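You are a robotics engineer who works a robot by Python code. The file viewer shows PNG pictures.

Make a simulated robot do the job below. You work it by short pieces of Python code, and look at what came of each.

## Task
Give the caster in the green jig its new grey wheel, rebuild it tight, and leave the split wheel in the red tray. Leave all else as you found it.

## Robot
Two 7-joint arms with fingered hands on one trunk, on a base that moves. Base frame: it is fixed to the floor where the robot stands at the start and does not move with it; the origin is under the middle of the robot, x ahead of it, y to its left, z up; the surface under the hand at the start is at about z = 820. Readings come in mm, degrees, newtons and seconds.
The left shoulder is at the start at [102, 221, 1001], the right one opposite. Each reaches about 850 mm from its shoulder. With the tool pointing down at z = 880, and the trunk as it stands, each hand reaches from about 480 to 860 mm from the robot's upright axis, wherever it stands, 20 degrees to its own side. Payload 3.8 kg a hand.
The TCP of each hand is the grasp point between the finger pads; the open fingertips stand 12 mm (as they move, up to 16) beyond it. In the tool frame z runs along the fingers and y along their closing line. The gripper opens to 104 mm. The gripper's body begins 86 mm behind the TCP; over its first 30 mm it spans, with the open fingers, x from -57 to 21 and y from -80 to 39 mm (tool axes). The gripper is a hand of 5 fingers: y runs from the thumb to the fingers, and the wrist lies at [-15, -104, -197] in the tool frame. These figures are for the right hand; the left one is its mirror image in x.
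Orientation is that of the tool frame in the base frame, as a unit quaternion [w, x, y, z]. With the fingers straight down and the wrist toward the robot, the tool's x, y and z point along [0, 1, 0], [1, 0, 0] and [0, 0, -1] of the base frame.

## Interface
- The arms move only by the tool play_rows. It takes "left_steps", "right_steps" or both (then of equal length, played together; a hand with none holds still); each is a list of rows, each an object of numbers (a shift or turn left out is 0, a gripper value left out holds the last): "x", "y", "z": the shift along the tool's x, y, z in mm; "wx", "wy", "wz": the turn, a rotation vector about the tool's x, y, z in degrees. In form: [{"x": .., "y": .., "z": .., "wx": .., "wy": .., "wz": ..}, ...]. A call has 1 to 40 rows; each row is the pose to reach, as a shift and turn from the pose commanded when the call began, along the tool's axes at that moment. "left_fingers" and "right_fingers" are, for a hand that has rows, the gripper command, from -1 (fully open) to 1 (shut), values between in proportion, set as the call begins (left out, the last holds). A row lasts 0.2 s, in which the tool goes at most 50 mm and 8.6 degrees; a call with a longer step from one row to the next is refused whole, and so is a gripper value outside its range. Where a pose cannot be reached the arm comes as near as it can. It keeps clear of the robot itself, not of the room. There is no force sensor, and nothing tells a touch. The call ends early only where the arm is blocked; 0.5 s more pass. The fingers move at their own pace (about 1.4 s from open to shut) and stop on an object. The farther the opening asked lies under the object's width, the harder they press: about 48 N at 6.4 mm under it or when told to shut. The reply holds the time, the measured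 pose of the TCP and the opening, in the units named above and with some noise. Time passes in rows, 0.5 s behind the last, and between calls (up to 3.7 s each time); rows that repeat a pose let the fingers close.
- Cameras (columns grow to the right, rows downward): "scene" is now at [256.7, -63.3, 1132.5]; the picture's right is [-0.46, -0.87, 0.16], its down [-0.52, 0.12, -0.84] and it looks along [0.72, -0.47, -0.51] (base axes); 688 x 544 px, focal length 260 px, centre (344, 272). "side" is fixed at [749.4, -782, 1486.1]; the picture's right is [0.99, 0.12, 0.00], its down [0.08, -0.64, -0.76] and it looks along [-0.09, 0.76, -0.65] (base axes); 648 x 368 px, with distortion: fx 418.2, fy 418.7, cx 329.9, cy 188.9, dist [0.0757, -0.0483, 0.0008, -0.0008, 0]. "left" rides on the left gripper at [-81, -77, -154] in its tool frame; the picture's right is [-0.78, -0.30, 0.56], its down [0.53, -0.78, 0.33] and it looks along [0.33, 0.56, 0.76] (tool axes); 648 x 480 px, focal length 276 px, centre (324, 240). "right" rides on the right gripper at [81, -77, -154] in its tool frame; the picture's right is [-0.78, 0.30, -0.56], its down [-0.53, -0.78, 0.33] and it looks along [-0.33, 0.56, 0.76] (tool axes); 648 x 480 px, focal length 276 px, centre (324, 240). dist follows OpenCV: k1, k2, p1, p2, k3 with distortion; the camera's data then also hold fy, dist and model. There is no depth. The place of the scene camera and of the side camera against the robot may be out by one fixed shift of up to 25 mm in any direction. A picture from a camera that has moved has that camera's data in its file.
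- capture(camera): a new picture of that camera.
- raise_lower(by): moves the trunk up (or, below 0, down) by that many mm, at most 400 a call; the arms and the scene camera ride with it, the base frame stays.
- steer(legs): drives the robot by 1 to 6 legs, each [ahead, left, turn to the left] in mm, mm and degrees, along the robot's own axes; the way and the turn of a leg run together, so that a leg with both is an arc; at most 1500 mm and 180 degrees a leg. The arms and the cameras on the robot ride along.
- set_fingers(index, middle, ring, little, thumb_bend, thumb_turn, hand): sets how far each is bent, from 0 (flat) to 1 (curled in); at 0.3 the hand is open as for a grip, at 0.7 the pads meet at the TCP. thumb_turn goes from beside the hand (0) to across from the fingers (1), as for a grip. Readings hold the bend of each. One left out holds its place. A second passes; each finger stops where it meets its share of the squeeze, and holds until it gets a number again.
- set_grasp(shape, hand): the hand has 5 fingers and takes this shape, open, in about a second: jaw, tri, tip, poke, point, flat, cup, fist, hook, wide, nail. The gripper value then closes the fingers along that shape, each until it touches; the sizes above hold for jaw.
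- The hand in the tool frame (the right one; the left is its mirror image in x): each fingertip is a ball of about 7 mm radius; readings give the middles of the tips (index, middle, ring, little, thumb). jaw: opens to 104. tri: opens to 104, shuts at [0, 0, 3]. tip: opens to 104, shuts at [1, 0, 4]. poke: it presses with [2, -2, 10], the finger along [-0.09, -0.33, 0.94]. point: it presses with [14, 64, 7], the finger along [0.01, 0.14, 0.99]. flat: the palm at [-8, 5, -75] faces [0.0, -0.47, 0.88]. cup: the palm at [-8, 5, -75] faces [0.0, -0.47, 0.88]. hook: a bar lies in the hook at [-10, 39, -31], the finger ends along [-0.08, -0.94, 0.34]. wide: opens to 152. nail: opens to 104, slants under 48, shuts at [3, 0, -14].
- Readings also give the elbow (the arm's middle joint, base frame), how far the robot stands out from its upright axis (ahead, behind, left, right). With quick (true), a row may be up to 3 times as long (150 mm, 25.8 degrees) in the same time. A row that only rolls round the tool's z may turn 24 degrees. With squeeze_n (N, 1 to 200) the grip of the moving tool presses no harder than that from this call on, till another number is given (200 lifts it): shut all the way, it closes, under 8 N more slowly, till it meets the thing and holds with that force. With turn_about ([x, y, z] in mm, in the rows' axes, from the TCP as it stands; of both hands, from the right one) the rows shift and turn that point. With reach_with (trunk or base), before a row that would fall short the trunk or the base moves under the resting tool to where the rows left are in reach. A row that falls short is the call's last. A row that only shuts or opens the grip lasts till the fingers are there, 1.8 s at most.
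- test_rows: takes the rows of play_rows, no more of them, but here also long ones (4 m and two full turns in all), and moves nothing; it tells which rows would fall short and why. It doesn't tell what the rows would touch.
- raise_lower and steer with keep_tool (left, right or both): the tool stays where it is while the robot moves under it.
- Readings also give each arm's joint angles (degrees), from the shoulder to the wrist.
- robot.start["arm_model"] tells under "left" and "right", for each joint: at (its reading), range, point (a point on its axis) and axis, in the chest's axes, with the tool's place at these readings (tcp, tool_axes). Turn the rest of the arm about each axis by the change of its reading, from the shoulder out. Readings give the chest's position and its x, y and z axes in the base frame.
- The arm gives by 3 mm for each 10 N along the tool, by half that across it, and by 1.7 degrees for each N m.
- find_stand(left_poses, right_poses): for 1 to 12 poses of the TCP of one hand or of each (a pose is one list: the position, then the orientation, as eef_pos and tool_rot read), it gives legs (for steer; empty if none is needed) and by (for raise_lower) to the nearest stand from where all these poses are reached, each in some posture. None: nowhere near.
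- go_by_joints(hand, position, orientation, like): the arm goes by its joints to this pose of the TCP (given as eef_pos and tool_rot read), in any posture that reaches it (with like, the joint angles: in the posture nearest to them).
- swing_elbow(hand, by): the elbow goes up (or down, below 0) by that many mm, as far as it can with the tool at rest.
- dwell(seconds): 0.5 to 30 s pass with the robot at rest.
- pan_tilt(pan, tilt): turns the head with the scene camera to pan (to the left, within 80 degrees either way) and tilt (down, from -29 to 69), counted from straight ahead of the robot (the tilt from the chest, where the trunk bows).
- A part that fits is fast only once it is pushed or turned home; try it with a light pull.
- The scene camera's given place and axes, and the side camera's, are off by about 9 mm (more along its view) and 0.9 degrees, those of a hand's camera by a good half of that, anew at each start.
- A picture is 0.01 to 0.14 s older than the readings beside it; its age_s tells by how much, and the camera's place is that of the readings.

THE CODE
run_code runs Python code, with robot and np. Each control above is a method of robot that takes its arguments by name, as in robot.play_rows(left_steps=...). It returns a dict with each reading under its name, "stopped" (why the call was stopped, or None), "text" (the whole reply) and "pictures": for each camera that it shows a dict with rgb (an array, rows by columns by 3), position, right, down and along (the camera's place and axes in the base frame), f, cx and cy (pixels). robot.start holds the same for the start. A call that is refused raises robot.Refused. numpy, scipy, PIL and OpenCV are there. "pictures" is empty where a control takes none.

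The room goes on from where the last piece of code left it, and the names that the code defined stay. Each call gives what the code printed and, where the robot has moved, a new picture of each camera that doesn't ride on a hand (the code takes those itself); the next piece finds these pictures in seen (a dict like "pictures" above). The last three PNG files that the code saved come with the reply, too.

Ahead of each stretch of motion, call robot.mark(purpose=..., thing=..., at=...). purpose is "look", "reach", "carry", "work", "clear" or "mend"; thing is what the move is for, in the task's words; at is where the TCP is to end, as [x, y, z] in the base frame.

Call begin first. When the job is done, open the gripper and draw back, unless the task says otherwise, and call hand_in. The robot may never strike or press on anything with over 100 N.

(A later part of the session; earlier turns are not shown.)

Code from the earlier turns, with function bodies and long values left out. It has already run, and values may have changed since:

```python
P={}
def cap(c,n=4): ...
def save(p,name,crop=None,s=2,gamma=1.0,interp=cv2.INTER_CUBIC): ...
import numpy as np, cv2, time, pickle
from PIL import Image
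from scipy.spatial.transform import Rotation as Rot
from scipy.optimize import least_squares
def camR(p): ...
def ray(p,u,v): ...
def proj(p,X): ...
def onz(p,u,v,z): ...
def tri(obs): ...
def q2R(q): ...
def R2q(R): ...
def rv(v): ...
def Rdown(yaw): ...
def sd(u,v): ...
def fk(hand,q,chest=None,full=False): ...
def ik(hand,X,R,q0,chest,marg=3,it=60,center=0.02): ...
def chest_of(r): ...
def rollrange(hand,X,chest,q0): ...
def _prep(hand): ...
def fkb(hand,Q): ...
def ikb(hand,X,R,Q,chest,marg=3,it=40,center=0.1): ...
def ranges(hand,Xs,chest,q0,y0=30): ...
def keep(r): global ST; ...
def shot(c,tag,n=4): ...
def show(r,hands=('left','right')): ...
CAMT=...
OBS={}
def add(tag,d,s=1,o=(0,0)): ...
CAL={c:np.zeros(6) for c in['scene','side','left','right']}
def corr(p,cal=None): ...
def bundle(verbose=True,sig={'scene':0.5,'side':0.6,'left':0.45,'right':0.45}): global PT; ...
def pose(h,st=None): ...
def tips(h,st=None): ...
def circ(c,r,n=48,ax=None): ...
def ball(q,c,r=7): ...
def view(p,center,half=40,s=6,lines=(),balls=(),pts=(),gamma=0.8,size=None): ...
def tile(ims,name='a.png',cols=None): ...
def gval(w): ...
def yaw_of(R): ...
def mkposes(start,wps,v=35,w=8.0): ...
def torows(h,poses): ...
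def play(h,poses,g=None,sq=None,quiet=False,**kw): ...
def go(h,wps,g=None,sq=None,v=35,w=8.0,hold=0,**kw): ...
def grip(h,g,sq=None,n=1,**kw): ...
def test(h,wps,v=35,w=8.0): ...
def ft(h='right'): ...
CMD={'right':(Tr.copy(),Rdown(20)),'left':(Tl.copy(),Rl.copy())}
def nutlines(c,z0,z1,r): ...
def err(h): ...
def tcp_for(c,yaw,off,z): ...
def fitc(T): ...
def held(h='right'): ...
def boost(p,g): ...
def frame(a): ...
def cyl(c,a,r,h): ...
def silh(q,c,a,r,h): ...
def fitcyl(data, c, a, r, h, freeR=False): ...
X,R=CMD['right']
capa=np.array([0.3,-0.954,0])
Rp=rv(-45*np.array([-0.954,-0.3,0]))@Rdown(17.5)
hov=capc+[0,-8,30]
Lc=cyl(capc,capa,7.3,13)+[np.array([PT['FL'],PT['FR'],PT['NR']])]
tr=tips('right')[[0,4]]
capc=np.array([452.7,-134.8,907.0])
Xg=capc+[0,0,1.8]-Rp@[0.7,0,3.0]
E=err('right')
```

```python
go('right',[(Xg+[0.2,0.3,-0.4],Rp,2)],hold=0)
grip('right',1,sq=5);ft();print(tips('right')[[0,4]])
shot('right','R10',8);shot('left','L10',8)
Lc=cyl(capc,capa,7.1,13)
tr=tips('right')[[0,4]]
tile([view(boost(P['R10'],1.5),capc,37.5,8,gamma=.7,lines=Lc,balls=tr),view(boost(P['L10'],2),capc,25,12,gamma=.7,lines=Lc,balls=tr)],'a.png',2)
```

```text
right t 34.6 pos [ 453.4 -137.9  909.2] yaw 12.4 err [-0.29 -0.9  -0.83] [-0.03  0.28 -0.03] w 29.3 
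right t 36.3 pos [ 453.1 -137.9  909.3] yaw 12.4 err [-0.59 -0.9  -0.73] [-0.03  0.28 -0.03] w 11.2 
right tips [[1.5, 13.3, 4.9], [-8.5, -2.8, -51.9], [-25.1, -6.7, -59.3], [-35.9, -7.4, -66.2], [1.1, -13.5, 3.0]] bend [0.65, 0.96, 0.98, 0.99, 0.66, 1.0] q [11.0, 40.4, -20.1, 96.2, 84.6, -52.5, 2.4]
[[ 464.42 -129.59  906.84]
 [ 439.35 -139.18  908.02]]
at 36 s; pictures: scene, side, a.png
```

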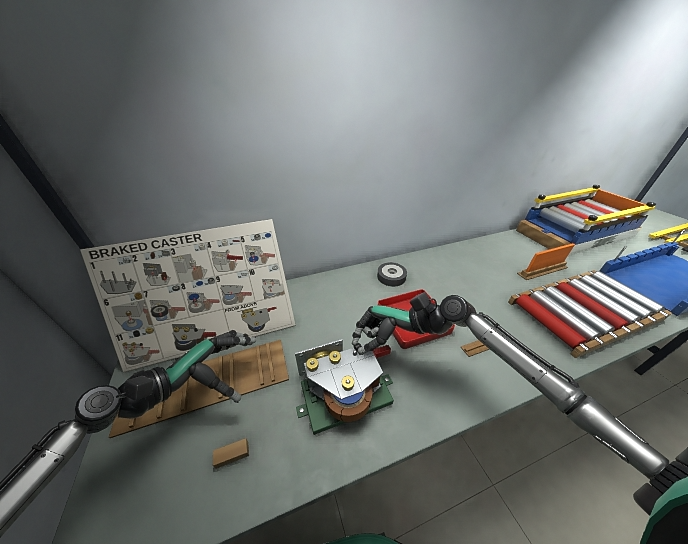

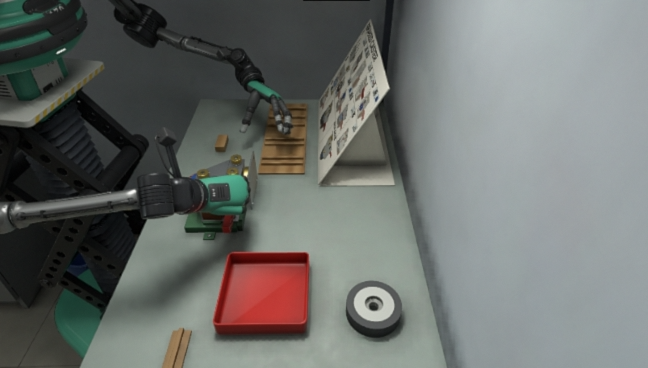

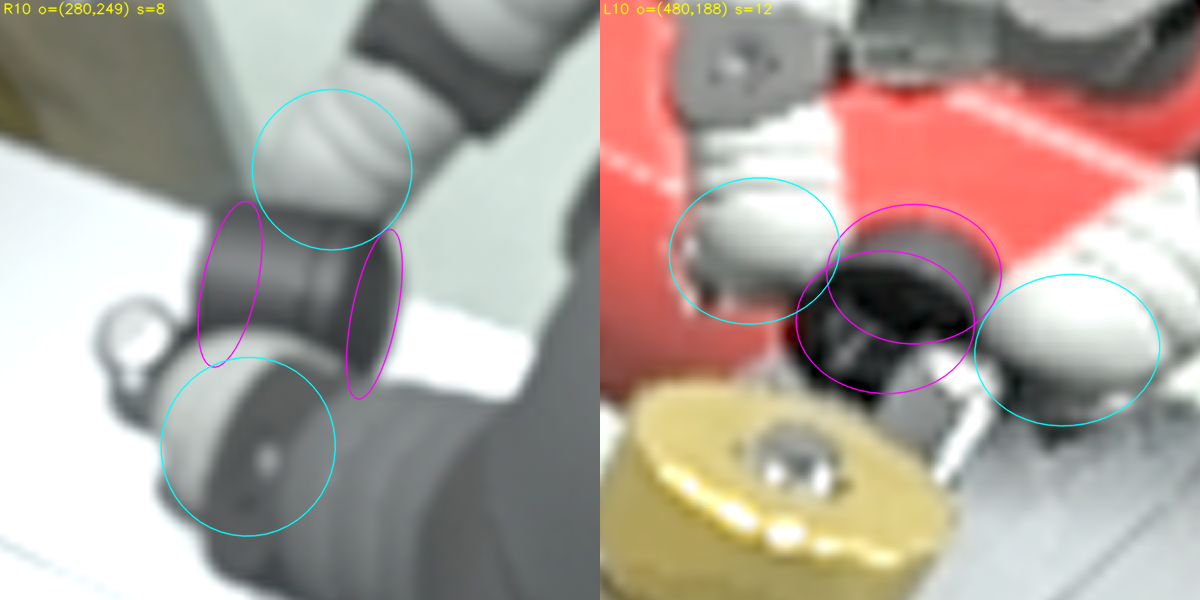

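```python
def ortho(p,z,xr=(250,900),yr=(-550,350),s=1.0):
    q=corr(p);xs=np.arange(xr[1],xr[0],-1/s)-.5/s;ys=np.arange(yr[1],yr[0],-1/s)-.5/s
    G=np.stack([np.repeat(xs[:,None],len(ys),1),np.repeat(ys[None],len(xs),0),np.full((len(xs),len(ys)),z)],-1)
    uv=(proj(q,G)-.5).astype(np.float32);return cv2.remap(p['rgb'],uv[...,0],uv[...,1],cv2.INTER_CUBIC)
def grid(im,xr,yr,s,step=50):
    im=np.ascontiguousarray(im)
    for x in range(int(np.ceil(xr[0]/step)*step),int(xr[1]),step):
        v=int((xr[1]-x)*s);cv2.line(im,(0,v),(8,v),(255,255,0),1);cv2.putText(im,str(x),(10,v+4),0,.4,(255,255,0),1)
        for y in range(int(np.ceil(yr[0]/step)*step),int(yr[1]),step): cv2.circle(im,(int((yr[1]-y)*s),v),1,(255,255,0),-1)
    for y in range(int(np.ceil(yr[0]/step)*step),int(yr[1]),step):
        u=int((yr[1]-y)*s);cv2.line(im,(u,0),(u,8),(255,255,0),1);cv2.putText(im,str(y),(u-14,20),0,.4,(255,255,0),1)
    return im
xr=(220,900);yr=(-620,420)
Image.fromarray(grid(ortho(P['S3'],822,xr,yr,1.2),xr,yr,1.2)).save('a.png')
ZT=822.3
Rq=Rdown(80)@rv([0,-45,0]);ctool=np.array([1.3,0,4.2])
capP=np.array([440,-300,ZT+6.5+2.0]);Xq=capP-Rq@ctool
X,R=CMD['right']
wps=[(X+[0,0,8],None,4),(X+[0,-10,45],None,20),([445,-290,935],Rq),(Xq+[0,0,25],Rq,25),(Xq+[0,0,6],Rq,8)]
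test('right',wps)
```

```text
every row is in reach
right fingertips at the last pose, as now bent (base frame): [[442.0, -287.0, 837.0], [407.0, -297.0, 883.0], [412.0, -302.0, 901.0], [416.0, -304.0, 913.0], [437.0, -313.0, 838.0]]
at 36 s; pictures: scene, side, a.png
```

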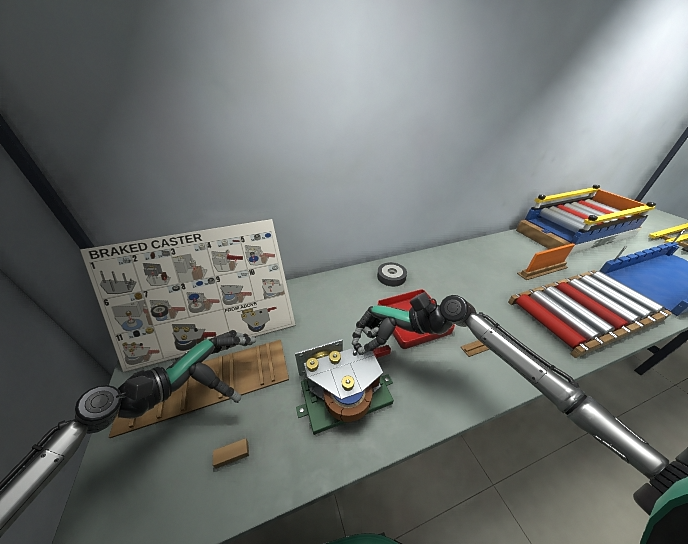

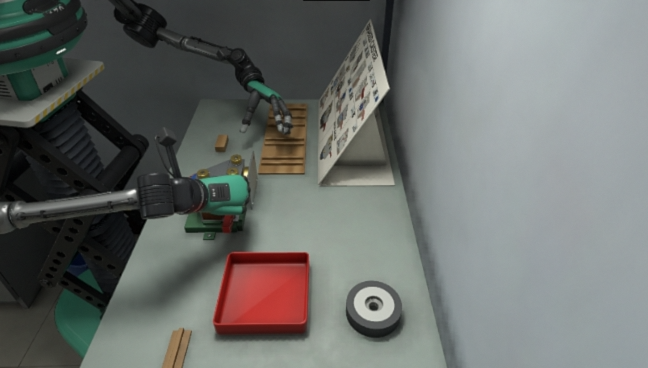

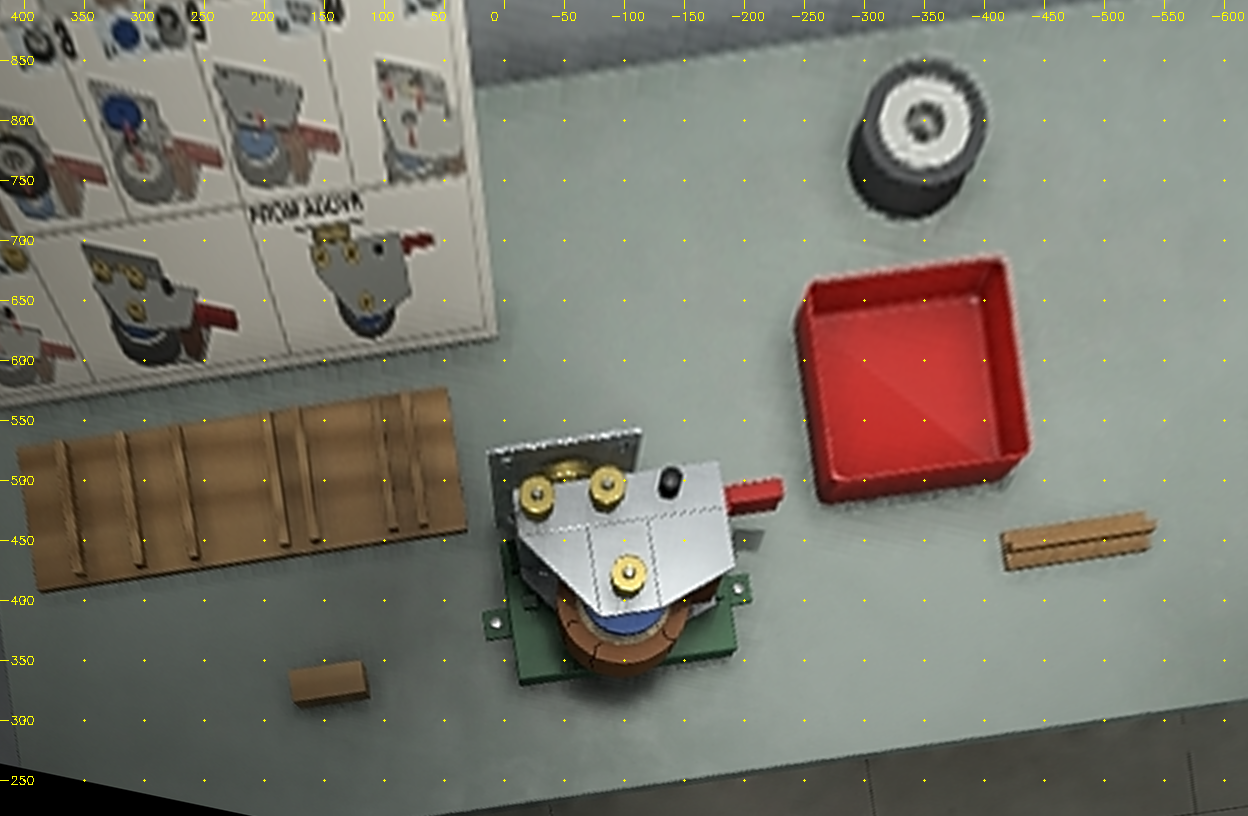

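```python
capP=np.array([430,-350,ZT+6.5+1.5]);Xq=capP-Rq@ctool
robot.mark(purpose='carry',thing='the black cap of the caster',at=Xq.tolist())
wps=[(X+[0,0,8],None,4),(X+[0,-10,45],None,20),([435,-330,925],Rq),(Xq+[0,0,25],Rq,25),(Xq+[0,0,7],Rq,8)]
go('right',wps);ft();print(tips('right')[[0,4]])
shot('right','R11',8);shot('side','SD11',8);shot('scene','S11',8)
X,R=pose('right');c=X+R@ctool;Lc=cyl(c,[0,0,1],7.1,13)
tile([view(boost(P['R11'],1.5),c,37.5,8,gamma=.7,lines=Lc),view(boost(P['SD11'],1.5),c,25,12,gamma=.7,lines=Lc)],'a.png',2)
```

```text
right t 41.5 pos [ 428.5 -348.8  841.9] yaw 75.9 err [0.52 0.84 0.71] [ 0.05 -0.1  -0.04] w 10.7 
right tips [[1.5, 13.3, 4.9], [-8.5, -3.0, -52.8], [-24.9, -6.4, -61.1], [-37.7, -6.8, -65.6], [1.1, -13.5, 3.0]] bend [0.65, 0.97, 0.99, 0.99, 0.67, 1.0] q [-21.8, 50.5, 1.7, 100.8, 96.9, -32.5, -120.4]
[[ 433.19 -336.12  837.39]
 [ 427.48 -362.33  838.99]]
at 42 s; pictures: scene, side, a.png
```

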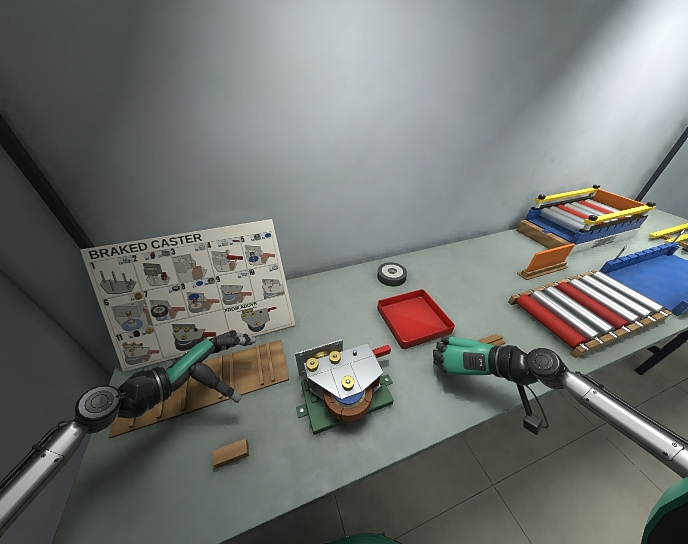

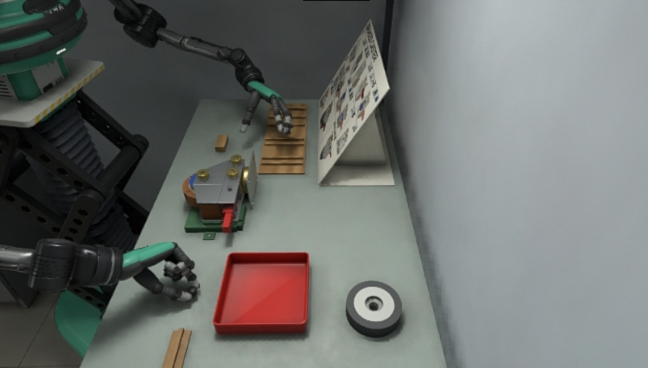

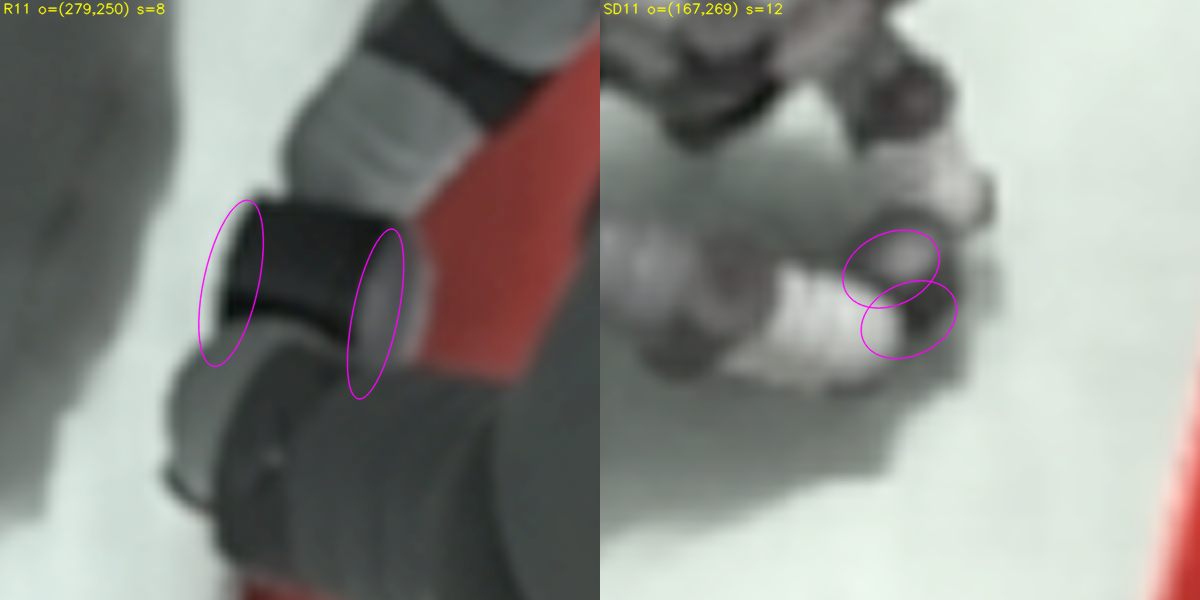

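```python
X,R=CMD['right']
go('right',[(X-[0,0,7.8],None,2.6)],hold=0);print(tips('right')[[0,4]])
robot.mark(purpose='clear',thing='the black cap of the caster',at=(X+[0,0,40]).tolist())
grip('right',gval(30));
shot('right','R12',8)
X,R=CMD['right']
go('right',[(X+[-2,0,12],None,8),(X+[-10,5,60],None,30)],quiet=True)
shot('right','R13',8);shot('side','SD13',8);shot('scene','S13',8)
c=np.array([430,-350,ZT+6.5]);Lc=cyl(c,[0,0,1],7.1,13)
tile([view(boost(P['R12'],1.5),c,37.5,8,gamma=.7,lines=Lc),view(boost(P['R13'],1.5),c,37.5,8,gamma=.7,lines=Lc),view(boost(P['SD13'],1.2),c,15,20,gamma=.7,lines=Lc),view(boost(P['S13'],1.2),c,15,20,gamma=.7,lines=Lc)],'a.png',2)
```

```text
right t 42.4 pos [ 428.2 -347.9  834.1] yaw 75.7 err [0.22 1.74 0.71] [-0.    0.01 -0.19] w 10.7 
[[ 432.92 -335.24  829.57]
 [ 427.13 -361.42  831.2 ]]
right t 43.9 pos [ 428.3 -348.   834.5] yaw 75.9 err [0.32 1.64 1.11] [-0.05  0.01 -0.08] w 29.4
at 45 s; pictures: scene, side, a.png
```

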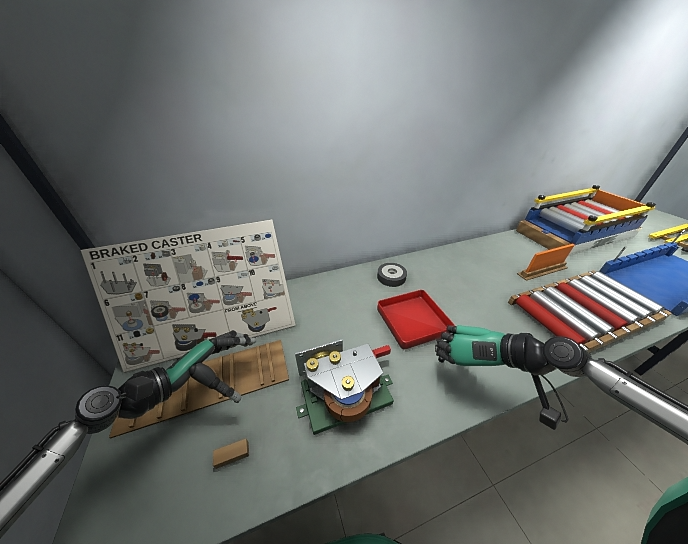

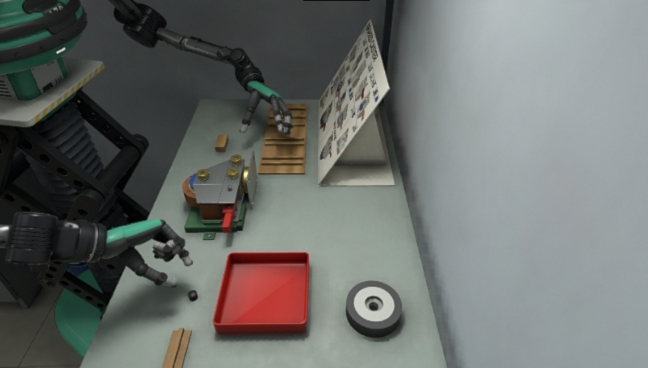

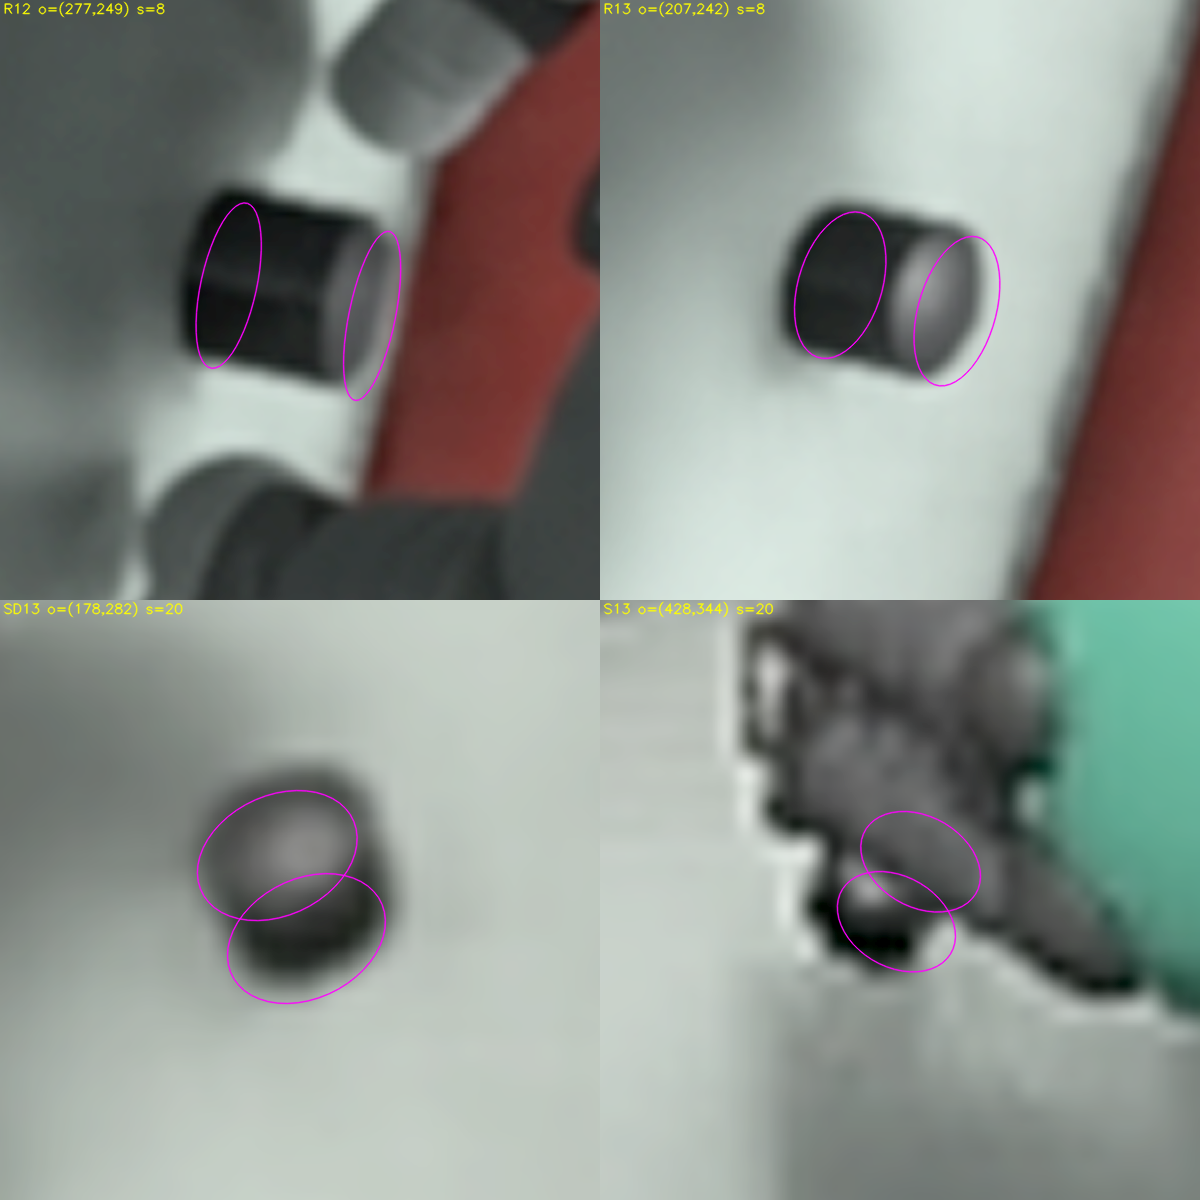

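```python
pts=list(PT.values())
tile([view(P['R9'],(210,290),(170,140),4,pts=pts,gamma=.8)],'a.png')
tile([view(P['R13'],(324,240),(324,240),2,pts=pts,gamma=.8)],'b.png')
```

```text
at 45 s; pictures: a.png, b.png
```

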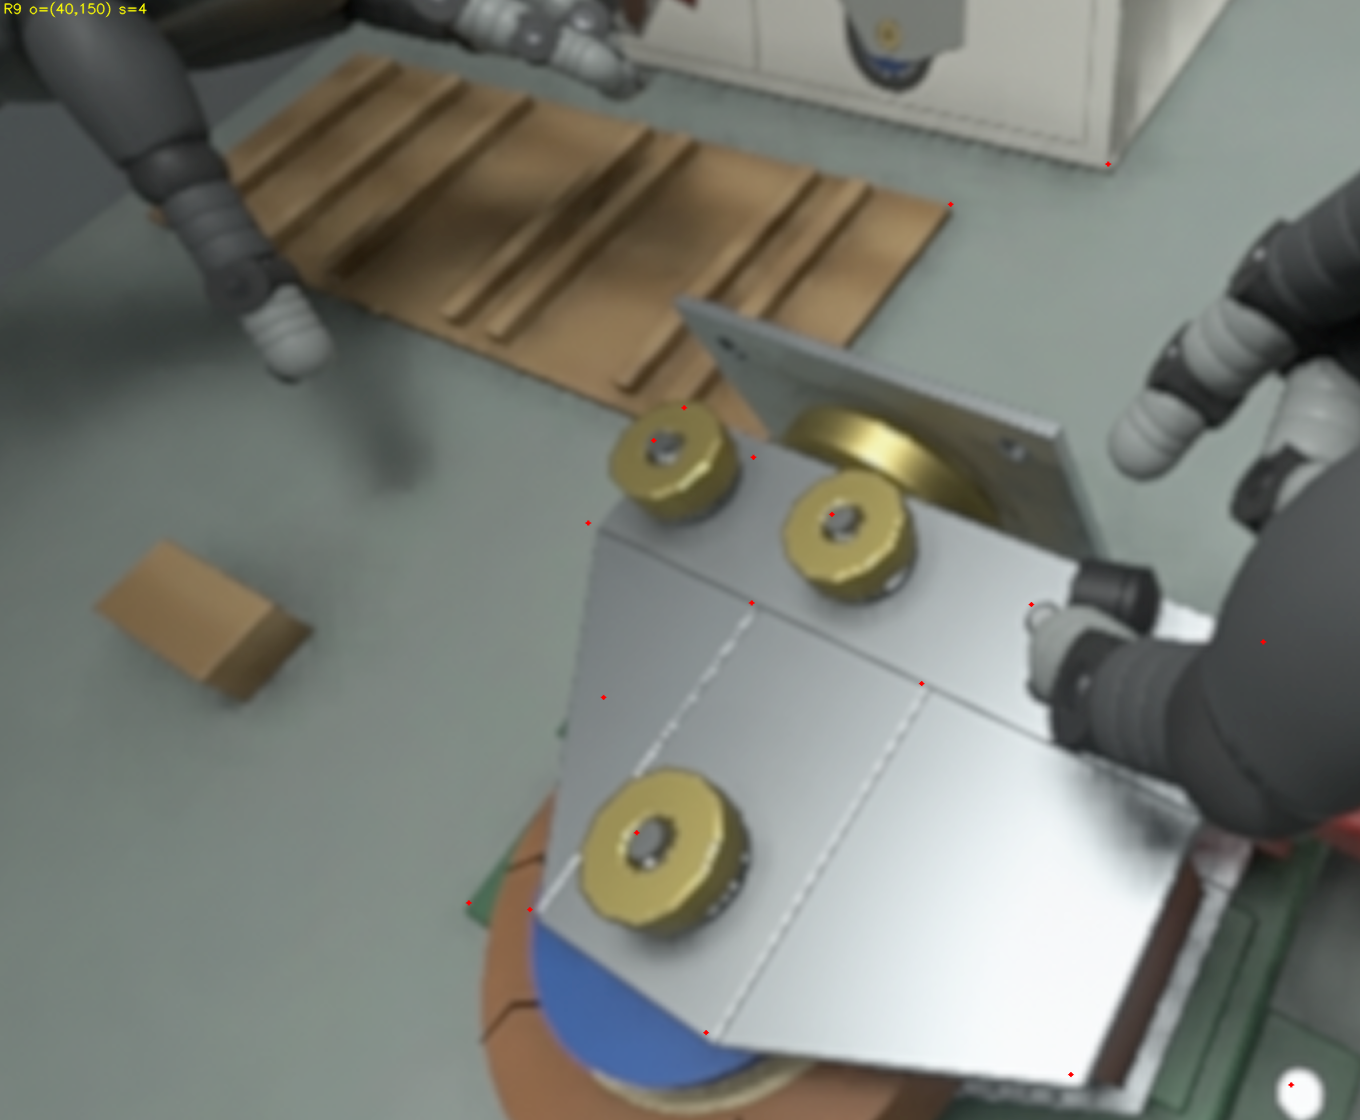

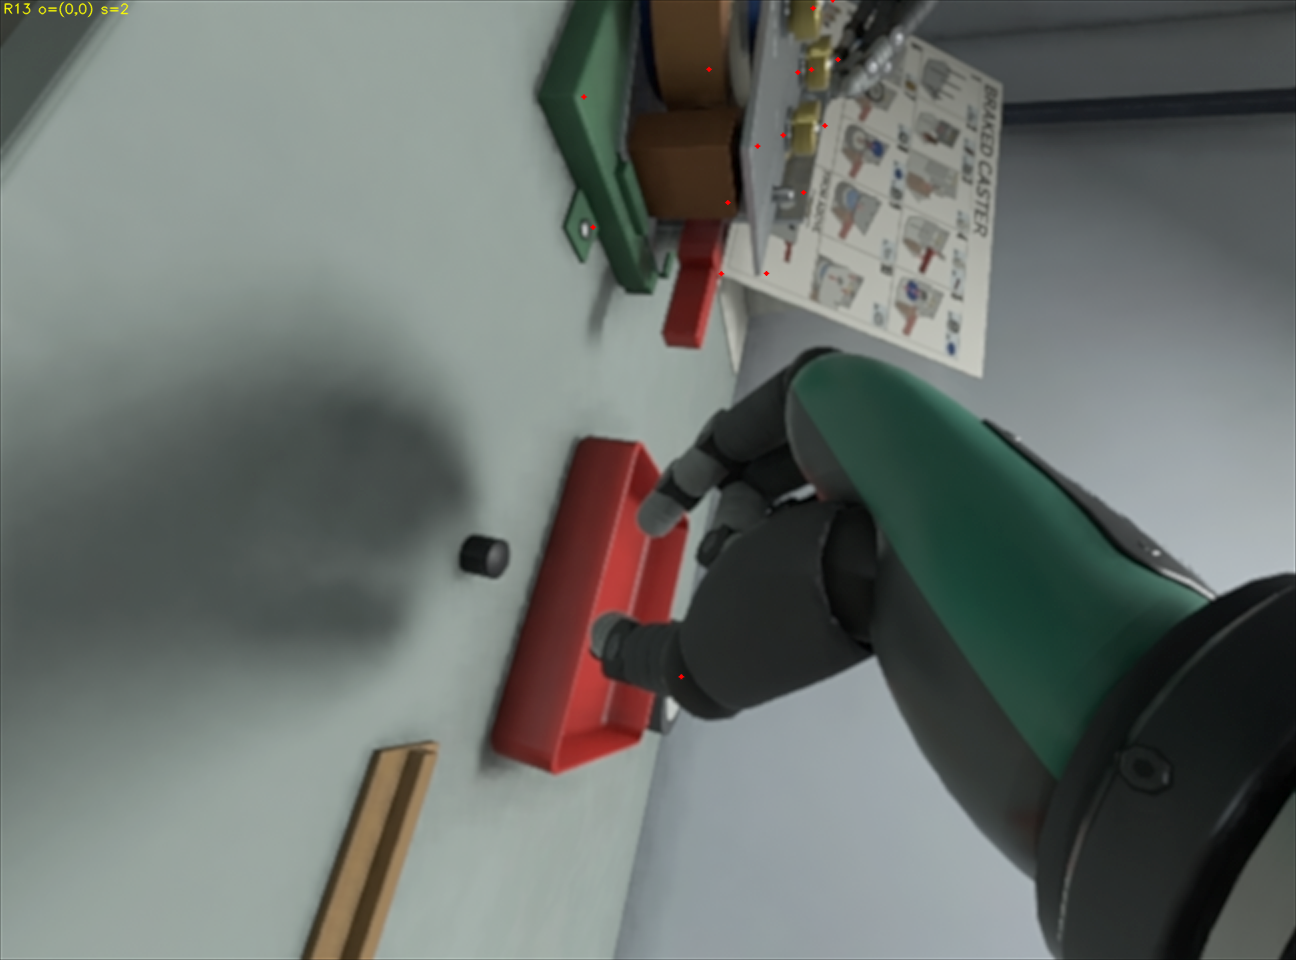

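```python
add('R9',dict(A=(665,444),B=(841,520),C=(650,839),PL=(599,530),J1=(757,610),J2=(930,690),N2=(537,914),N1=(716,1041),NR=(1086,1086),jigNL=(467,911),scR=(1300,1092),rackFR=(953,209),board=(1112,171)),4,(40,150))
add('R13',dict(FR=(758,274),NR=(748,146),scR=(585,229)),2)
sdv=bundle()
for k,X in PT.items():print(k,X,sdv[k])
pts=list(PT.values())
tile([np.ascontiguousarray(np.rot90(view(P['R13'],(350,88),(85,88),7,pts=pts,gamma=.6)))],'a.png')
```

```text
scene [ 8.92  9.7   2.84 -0.81 -0.68  0.42] [0.57 1.42 0.4  0.07 0.07 0.04]
side [ 4.32 -0.34  1.24 -0.14 -0.52 -0.28] [5.36 4.13 3.7  0.26 0.33 0.23]
left [ 4.3   3.14 -6.25  0.03 -0.09  0.04] [0.43 0.41 0.54 0.05 0.05 0.06]
right [ 0.2   4.89  6.39 -0.14 -0.02 -0.17] [0.37 0.42 0.43 0.08 0.06 0.07]
shift [-6.72 -3.15  5.44]
L0 rms 0.94 mean [ 0.14 -0.51] [('wheel', np.float64(1.6)), ('scL', np.float64(1.4)), ('board', np.float64(2.0))]
L1 rms 0.53 mean [0.05 0.  ] []
L2b rms 0.64 mean [-0.04 -0.17] []
L3 rms 0.86 mean [-0.36  0.43] [('A', np.float64(1.3)), ('PL', np.float64(1.5))]
R0 rms 0.84 mean [-0.23 -0.81] []
R1 rms 0.77 mean [ 0.09 -0.18] []
R13 rms 3.26 mean [ 3.05 -0.37] [('FR', np.float64(3.8)), ('NR', np.float64(3.8)), ('scR', np.float64(1.8))]
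R2b rms 0.75 mean [-0.05  0.45] [('rackNR', np.float64(1.3))]
R3 rms 0.68 mean [-0.05  0.17] []
R9 rms 0.77 mean [-0.18 -0.47] []
S0 rms 0.51 mean [ 0.04 -0.01] []
S1 rms 0.87 mean [-0.06 -0.02] [('FR', np.float64(1.6)), ('PL', np.float64(1.4))]
S2 rms 0.61 mean [-0.09  0.07] []
S3 rms 0.76 mean [ 0.1  -0.07] [('wheel', np.float64(1.4)), ('scL', np.float64(1.5))]
SD rms 0.68 mean [-0.01  0.04] []
A [428.12 -29.82 915.03] [0.26 0.3  0.4 ]
B [435.45 -78.79 914.85] [0.25 0.27 0.36]
C [373.65 -93.88 915.51] [0.28 0.28 0.41]
D [ 442.25 -123.78  910.67] [0.33 0.29 0.46]
FL [441.2  -12.07 898.96] [0.36 0.35 0.73]
FR [ 462.7  -160.95  897.01] [0.3  0.38 0.52]
J1 [414.75 -65.88 898.27] [0.27 0.32 0.38]
J2 [ 421.31 -108.98  897.57] [0.28 0.31 0.45]
N1 [ 357.71 -118.21  898.64] [0.3  0.31 0.4 ]
N2 [351.5  -75.34 898.75] [0.29 0.31 0.36]
NR [ 387.41 -172.    896.39] [0.29 0.3  0.66]
PL [408.14 -17.22 898.33] [0.31 0.36 0.54]
board [616.64   4.72 823.1 ] [0.8  0.55 0.89]
jigNL [328.9  -15.96 837.36] [0.34 0.41 0.66]
jigNR [ 355.14 -189.99  836.65] [0.51 0.63 1.21]
rackFR [572.09  45.02 825.11] [0.61 0.39 0.64]
rackNR [456.35  28.64 824.55] [0.41 0.38 0.67]
scL [379.4    5.15 826.26] [0.31 0.37 0.6 ]
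scR [ 408.59 -194.67  822.65] [0.36 0.33 1.11]
wheel [ 767.67 -335.85  845.92] [1.03 0.65 0.91]
at 45 s; pictures: a.png
```

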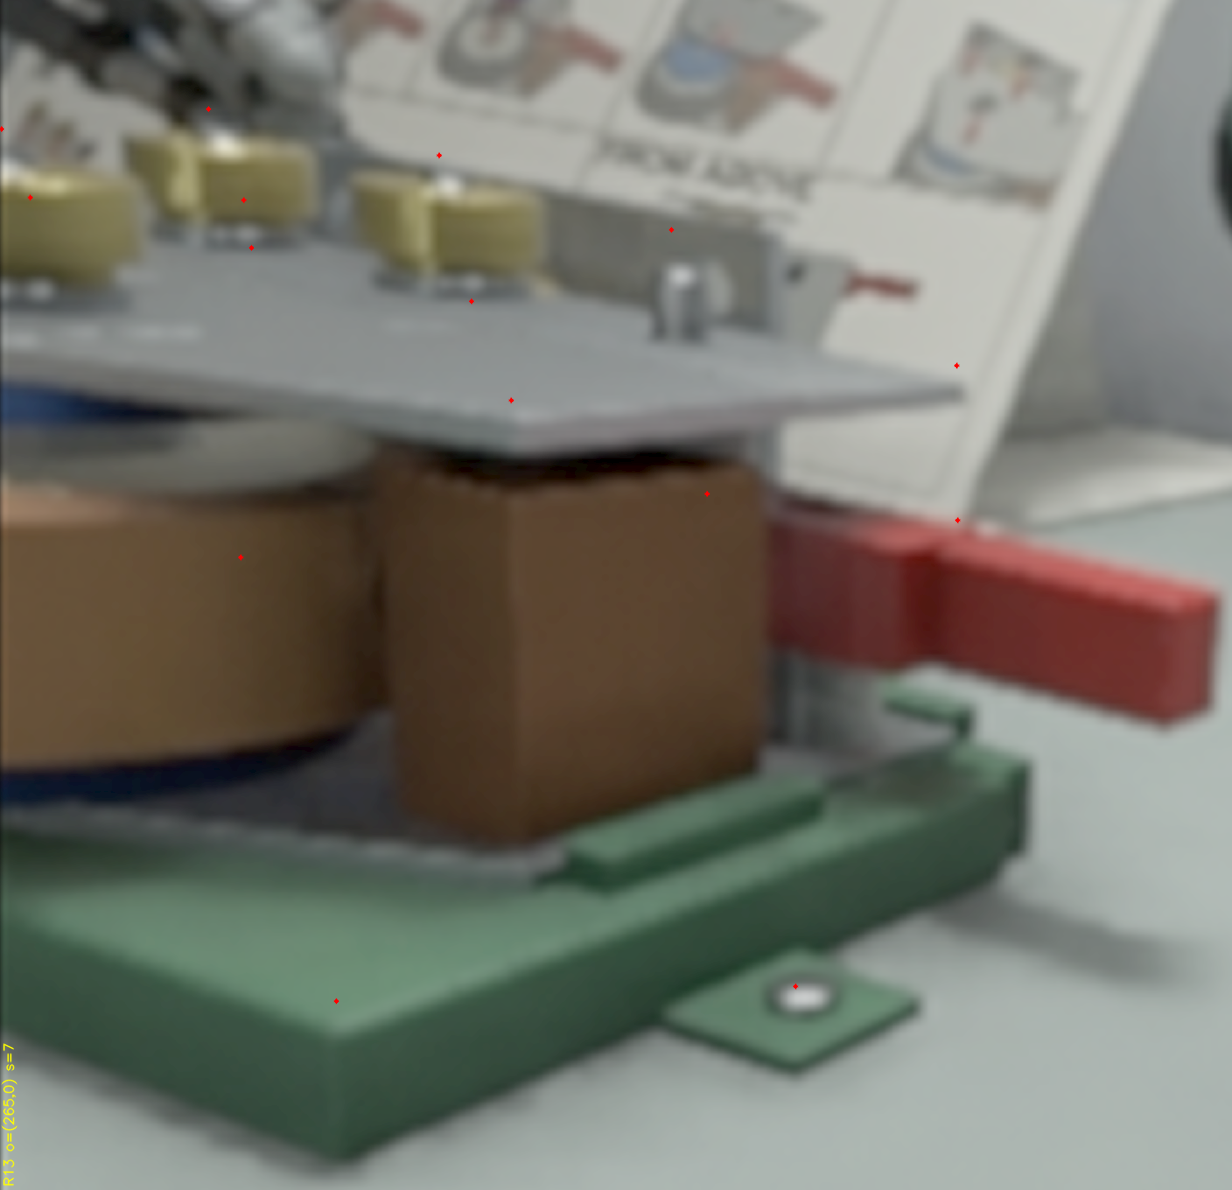

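```python
for i in range(3):
    r=robot.capture(camera='right');p=r['pictures']['right'];print(p['position'],np.array(p['along'])*100,p['age_s'],[k for k in r if k!='pictures'],r['text'][:200])
print(P['R13']['position'],P['R13']['along']*100)
for t,p in P.items():
    if p.get('cam') in('left','right') and p.get('st'):
        h=p['cam'];X,R=pose(h,p['st']);print(t,R.T@(p['position']-X),np.degrees(Rot.from_matrix((R.T@camR(p))@CAMT[h][1].T).as_rotvec()),p['age_s'])
a=P['R13']['rgb'].astype(np.float32).mean(2);b=cap('right',4)['rgb'].astype(np.float32).mean(2)
print(cv2.phaseCorrelate(a[0:170,260:430].copy(),b[0:170,260:430].copy()))
```

```text
[ 241.8 -392.   944.1] [ 85.91  41.31 -30.21] 0.072 ['stopped', 'text', 'taken'] taken
[ 241.8 -392.   944.1] [ 85.91  41.31 -30.21] 0.072 ['stopped', 'text', 'taken'] taken
[ 241.8 -392.   944.1] [ 85.91  41.31 -30.21] 0.072 ['stopped', 'text', 'taken'] taken
[ 241.8 -392.   944.1] [ 85.91  41.31 -30.21]
L1 [ -81.68  -76.44 -154.64] [0. 0. 0.] 0.093
R1 [  81.33  -78.25 -155.55] [0. 0. 0.] 0.09
L2 [ -80.96  -77.27 -155.91] [-0.17 -0.    0.05] 0.089
R2 [  82.07  -75.79 -153.97] [ 0.05 -0.16  0.2 ] 0.095
R2b [  82.16  -75.77 -154.  ] [ 0.06 -0.17  0.22] 0.097
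L2b [ -81.15  -77.13 -155.82] [-0.13  0.03  0.  ] 0.068
R3 [  81.12  -77.25 -155.5 ] [0.04 0.03 0.12] 0.102
L3 [ -82.74  -76.36 -154.3 ] [-0.08 -0.05 -0.07] 0.073
R4 [  81.71  -77.59 -153.73] [-0.01 -0.1   0.07] 0.077
L4 [ -82.74  -76.36 -154.3 ] [-0.08 -0.06 -0.09] 0.08
R5 [  83.3   -78.17 -154.79] [ 0.08 -0.05  0.02] 0.102
L5 [ -83.04  -75.75 -155.08] [-0.09 -0.12 -0.03] 0.073
R6 [  81.65  -76.31 -153.41] [ 0.11 -0.17  0.17] 0.072
L6 [ -83.36  -76.16 -154.6 ] [-0.3  -0.09 -0.07] 0.076
R7 [  83.23  -77.44 -155.85] [ 0.26 -0.08  0.27] 0.08
L7 [ -81.57  -77.19 -154.94] [-0.04  0.    0.03] 0.084
R8 [  81.94  -76.66 -155.05] [ 0.18 -0.09  0.11] 0.085
L8 [ -81.63  -77.17 -154.87] [-0.04  0.    0.03] 0.089
R9 [  81.04  -76.94 -154.99] [ 0.13 -0.24  0.22] 0.071
L9 [ -81.53  -77.1  -154.94] [-0.04  0.01  0.04] 0.075
R10 [  81.09  -75.99 -154.41] [ 0.1  -0.02  0.07] 0.081
L10 [ -81.57  -77.19 -154.94] [-0.04  0.01  0.04] 0.085
R11 [  81.47  -75.66 -154.24] [ 0.19 -0.05 -0.06] 0.079
R12 [  82.12  -77.89 -154.13] [ 0.04 -0.17  0.05] 0.085
R13 [  81.73  -76.34 -153.49] [ 0.07 -0.06 -0.07] 0.072
((0.003386952721271541, -0.004710033171377859), 0.9988045167334286)
at 45 s; pictures: none, as the robot has not moved
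```

```python
for t,p in P.items():
    if p.get('cam')=='left' and p.get('st'):print(t,p['position'],p['along']*100,p['st']['left_eef_pos'],p['st']['chest position'])
offs={}
for h in['left','right']:
    O=[];Q_=[]
    for t,p in P.items():
        if p.get('cam')==h and p.get('st'):
            X,R=pose(h,p['st']);O.append(R.T@(p['position']-X));Q_.append(R.T@camR(p))
    CAMT[h]=(np.mean(O,0),Rot.from_matrix(Q_).mean().as_matrix());print(h,CAMT[h][0])
def cpose(p):
    R=camR(p)@CAMT[p['cam']][1].T;return p['position']-R@CAMT[p['cam']][0],R
for t in['R2','R3','R4','R7','R8','R9','R10','R11','R12','R13']:
    X,R=cpose(P[t]);print(t,X,P[t]['st']['right_eef_pos'])
print(CMD['right'][0])
```

```text
L1 [ 417.2 -134.2 1412.5] [ 55.78  33.54 -75.92] [494.3, -52.3, 1258.3] [-20.0, -0.1, 1278.6]
L2 [ 356.3  193.8 1046.5] [ 63.34 -48.11 -60.62] [455.3, 111.1, 904.4] [-20.5, 0.1, 1278.6]
L2b [ 356.5  194.3 1046.6] [ 63.26 -48.17 -60.65] [455.4, 111.6, 904.5] [-20.4, 0.2, 1278.2]
L3 [ 356.7  193.2 1046.9] [ 63.15 -48.23 -60.71] [455.4, 112.8, 904.5] [-20.3, 0.4, 1278.2]
L4 [ 356.9  193.2 1046.7] [ 63.14 -48.23 -60.72] [455.6, 112.8, 904.3] [-20.1, 0.3, 1278.8]
L5 [ 355.4  195.2 1047.5] [ 63.37 -48.19 -60.52] [454.1, 114.8, 904.4] [-21.7, 0.0, 1279.7]
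L6 [ 355.   194.9 1047.7] [ 63.39 -48.21 -60.48] [453.7, 114.7, 904.6] [-22.9, 2.0, 1279.5]
L7 [ 356.5  193.6 1046.4] [ 63.14 -48.26 -60.7 ] [455.6, 111.8, 904.6] [-21.3, -0.2, 1279.3]
L8 [ 356.5  193.6 1046.5] [ 63.14 -48.26 -60.7 ] [455.6, 111.9, 904.7] [-21.5, -0.1, 1279.3]
L9 [ 356.5  193.7 1046.5] [ 63.14 -48.26 -60.69] [455.5, 111.9, 904.7] [-21.5, -0.1, 1279.4]
L10 [ 356.3  193.6 1046.5] [ 63.15 -48.26 -60.69] [455.4, 111.8, 904.7] [-21.7, -0.2, 1279.4]
left [ -82.    -76.74 -154.94]
right [  81.85  -76.86 -154.51]
R2 [ 440.6  -135.23 1018.71] [439.6, -135.5, 1019.1]
R3 [ 442.94 -124.6   940.89] [443.4, -124.4, 940.0]
R4 [ 440.69 -122.86  913.87] [441.1, -123.0, 914.5]
R7 [ 439.72 -123.51  911.  ] [440.1, -125.2, 909.9]
R8 [ 443.7  -127.9   912.22] [443.7, -128.0, 911.8]
R9 [ 453.48 -142.84  935.68] [453.4, -141.4, 936.2]
R10 [ 454.01 -137.83  908.78] [453.1, -137.9, 909.3]
R11 [ 429.06 -347.71  841.62] [428.5, -348.8, 841.9]
R12 [ 428.2  -348.81  834.27] [428.3, -348.0, 834.5]
R13 [ 419.73 -345.29  892.72] [419.0, -346.0, 893.6]
[ 417.98 -344.64  893.39]
at 45 s; pictures: none, as the robot has not moved
```

```python
for k,(x,y) in dict(FR=(963,388),NR=(521,421),jigNR=(338,1032),scR=(802,993),A=(221,129),B=(449,174)).items(): OBS[('R13',k)]=(265+(1190-y)/7,x/7)
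lib7=r'''
from scipy.sparse import lil_matrix
NUIS={}
def base_pose(p):
    R=camR(p);X=np.array(p['position'],float)
    if p['cam'] in('left','right') and p.get('st'):
        h=p['cam'];Xt,Rt=pose(h,p['st']);X=(X+Xt+Rt@CAMT[h][0])/2;R=Rot.from_matrix([R,Rt@CAMT[h][1]]).mean().as_matrix()
    return X,R
_BP={}
def corr(p,cal=None,nu=None):
    cal=cal or CAL;d=cal[p['cam']];key=(p['tag'],tuple(p['position']),id(p.get('st')))
    if key not in _BP:_BP[key]=base_pose(p)
    X,R=_BP[key];q=dict(p);n=nu if nu is not None else NUIS.get(p['tag'],np.zeros(6))
    q['position']=X+R@d[:3]+n[:3]+(cal['shift'] if p['cam'] in('scene','side') else 0)
    M=rv(n[3:])@R@rv(d[3:]);q['right'],q['down'],q['along']=M.T;return q
def bundle(verbose=True,sig={'scene':0.45,'side':0.5,'left':0.35,'right':0.35},flat=('FL','FR','J1','J2','N1','N2','NR','PL')):
    global PT
    pn=sorted({k for _,k in OBS});pn=[k for k in pn if sum(1 for t,kk in OBS if kk==k)>1];tags=sorted({t for t,k in OBS if k in pn})
    X0=np.array([tri([(corr(P[t]),*uv) for (t,kk),uv in OBS.items() if kk==k])[0] for k in pn])
    cams=['scene','side','left','right'];by={t:[(pn.index(k),uv) for (tt,k),uv in OBS.items() if tt==t and k in pn] for t in tags}
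    pr=np.r_[[6,6,9,.6,.6,.6]*2,[3.5,3.5,6,.4,.4,.4]*2,[10]*3];nt=len(tags);npr=np.tile([.45,.45,.45,.08,.08,.08],nt);fi=[pn.index(k) for k in flat]
    def un(x):
        cal={c:x[6*i:6*i+6] for i,c in enumerate(cams)};cal['shift']=x[24:27];return cal,x[27:27+6*nt].reshape(-1,6),x[27+6*nt:].reshape(-1,3)
    def f(x,split=False):
        cal,nu,X=un(x);out={}
        for j,t in enumerate(tags): out[t]=(proj(corr(P[t],cal,nu[j]),X[[i for i,_ in by[t]]])-np.array([uv for _,uv in by[t]]))
        if split:return out
        r=np.concatenate([o.ravel()/sig[P[t]['cam']] for t,o in out.items()]);r=np.sign(r)*np.sqrt(8*(np.sqrt(1+r*r/4)-1))
        return np.r_[r,x[:27]/pr,nu.ravel()/npr,(X[fi,2]-X[fi,2].mean())/0.15]
    s=least_squares(f,np.r_[np.concatenate([CAL[c] for c in cams]),CAL['shift'],np.concatenate([NUIS.get(t,np.zeros(6)) for t in tags]),X0.ravel()],max_nfev=12)
    cal,nu,X=un(s.x);CAL.update(cal);NUIS.update(dict(zip(tags,nu)));PT=dict(zip(pn,X));sd_=np.sqrt(np.diag(np.linalg.inv(s.jac.T@s.jac)))
    if verbose:
        for i,c in enumerate(cams):print(c,cal[c],sd_[6*i:6*i+6])
        print('shift',cal['shift'])
        for t,o in f(s.x,True).items():
            n=np.linalg.norm(o,axis=1);print(t,'rms %.2f'%np.sqrt((n**2).mean()),'nu',NUIS[t],[(pn[by[t][i][0]],round(float(n[i]),1)) for i in np.where(n>1.1)[0]])
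    return dict(zip(pn,sd_[27+6*nt:].reshape(-1,3)))
'''
open('lib7.py','w').write(lib7); exec(lib7)
sdv=bundle()
for k,X in PT.items():print(k,X,sdv[k])
```

```text
scene [10.34  9.18  2.75 -0.62 -0.49  0.45] [1.18 1.71 1.05 0.09 0.1  0.08]
side [ 3.6  -0.48 -1.04 -0.28 -0.36 -0.3 ] [3.84 3.61 3.17 0.22 0.24 0.19]
left [ 2.41  3.76 -9.42  0.31  0.05  0.05] [0.76 0.69 0.86 0.08 0.1  0.09]
right [ 1.65  4.52  4.65 -0.21  0.03 -0.12] [0.53 0.57 0.72 0.09 0.08 0.08]
shift [-9.1  -0.9   6.42]
L0 rms 0.60 nu [ 0.2  -0.62 -0.37 -0.1  -0.1   0.04] [('board', 1.3)]
L1 rms 0.55 nu [ 0.03  0.16  0.14  0.03  0.07 -0.01] [('PL', 1.1), ('jigNL', 1.2)]
L2b rms 0.33 nu [-0.15  0.04  0.31  0.03 -0.01 -0.02] []
L3 rms 0.55 nu [-0.01  0.48 -0.56  0.04 -0.02  0.01] []
R0 rms 0.27 nu [ 0.14  0.06  0.27  0.02 -0.09  0.01] []
R1 rms 0.47 nu [0.09 0.04 0.01 0.03 0.02 0.03] []
R13 rms 0.48 nu [ 0.19  0.06  0.45 -0.03 -0.07  0.06] []
R2b rms 0.55 nu [-0.15 -0.05 -0.12 -0.01  0.06 -0.1 ] []
R3 rms 0.53 nu [ 0.31 -0.23 -0.29  0.07  0.04 -0.04] []
R9 rms 0.50 nu [-0.63  0.07  0.15 -0.01 -0.05  0.01] []
S0 rms 0.51 nu [-0.01 -0.06  0.26 -0.04 -0.02 -0.03] [('FR', 1.3)]
S1 rms 0.85 nu [ 0.03 -0.13 -0.06 -0.01 -0.    0.02] [('FR', 1.6)]
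S2 rms 0.46 nu [-0.19  0.15 -0.09  0.03  0.02 -0.05] []
S3 rms 0.64 nu [ 0.13  0.04 -0.1   0.02  0.02  0.05] [('wheel', 1.3)]
SD rms 0.54 nu [ 0.02  0.    0.   -0.01 -0.    0.01] []
A [428.19 -30.03 915.13] [0.52 0.48 0.54]
B [435.36 -79.39 915.16] [0.49 0.45 0.52]
C [372.96 -94.47 915.51] [0.53 0.46 0.53]
D [ 442.12 -124.88  910.86] [0.49 0.44 0.57]
FL [441.37 -12.18 897.94] [0.53 0.5  0.51]
FR [ 462.45 -162.01  897.85] [0.47 0.42 0.51]
J1 [414.59 -66.31 897.93] [0.51 0.46 0.51]
J2 [ 421.02 -109.77  897.85] [0.49 0.44 0.51]
N1 [ 356.74 -118.97  898.06] [0.54 0.46 0.51]
N2 [350.64 -75.6  898.02] [0.56 0.49 0.51]
NR [ 386.71 -173.23  897.73] [0.5  0.42 0.51]
PL [408.01 -17.22 897.97] [0.54 0.5  0.51]
board [617.36   3.93 823.87] [0.71 0.6  0.75]
jigNL [327.78 -16.13 837.55] [0.61 0.57 0.65]
jigNR [ 353.67 -191.16  836.76] [0.54 0.49 0.61]
rackFR [572.97  44.74 825.41] [0.66 0.59 0.72]
rackNR [456.36  28.54 824.74] [0.58 0.55 0.7 ]
scL [378.82   5.06 826.18] [0.57 0.54 0.64]
scR [ 407.86 -195.87  825.22] [0.5  0.43 0.6 ]
wheel [ 766.76 -337.92  849.54] [0.97 0.69 0.9 ]
at 45 s; pictures: none, as the robot has not moved
```

```python
ZT=820.7;ZP=897.9
tile([view(P['L3'],(540,150),(100,100),3,balls=tips('right',P['L3']['st']),gamma=.55),view(P['L7'],(540,170),(100,100),3,balls=tips('right',P['L7']['st']),gamma=.55),view(P['SD13'],(140,250),(60,60),5,gamma=.6),view(P['SD7'],(220,150),(50,50),6,gamma=.6)],'a.png',2)
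```

```text
at 45 s; pictures: a.png
```

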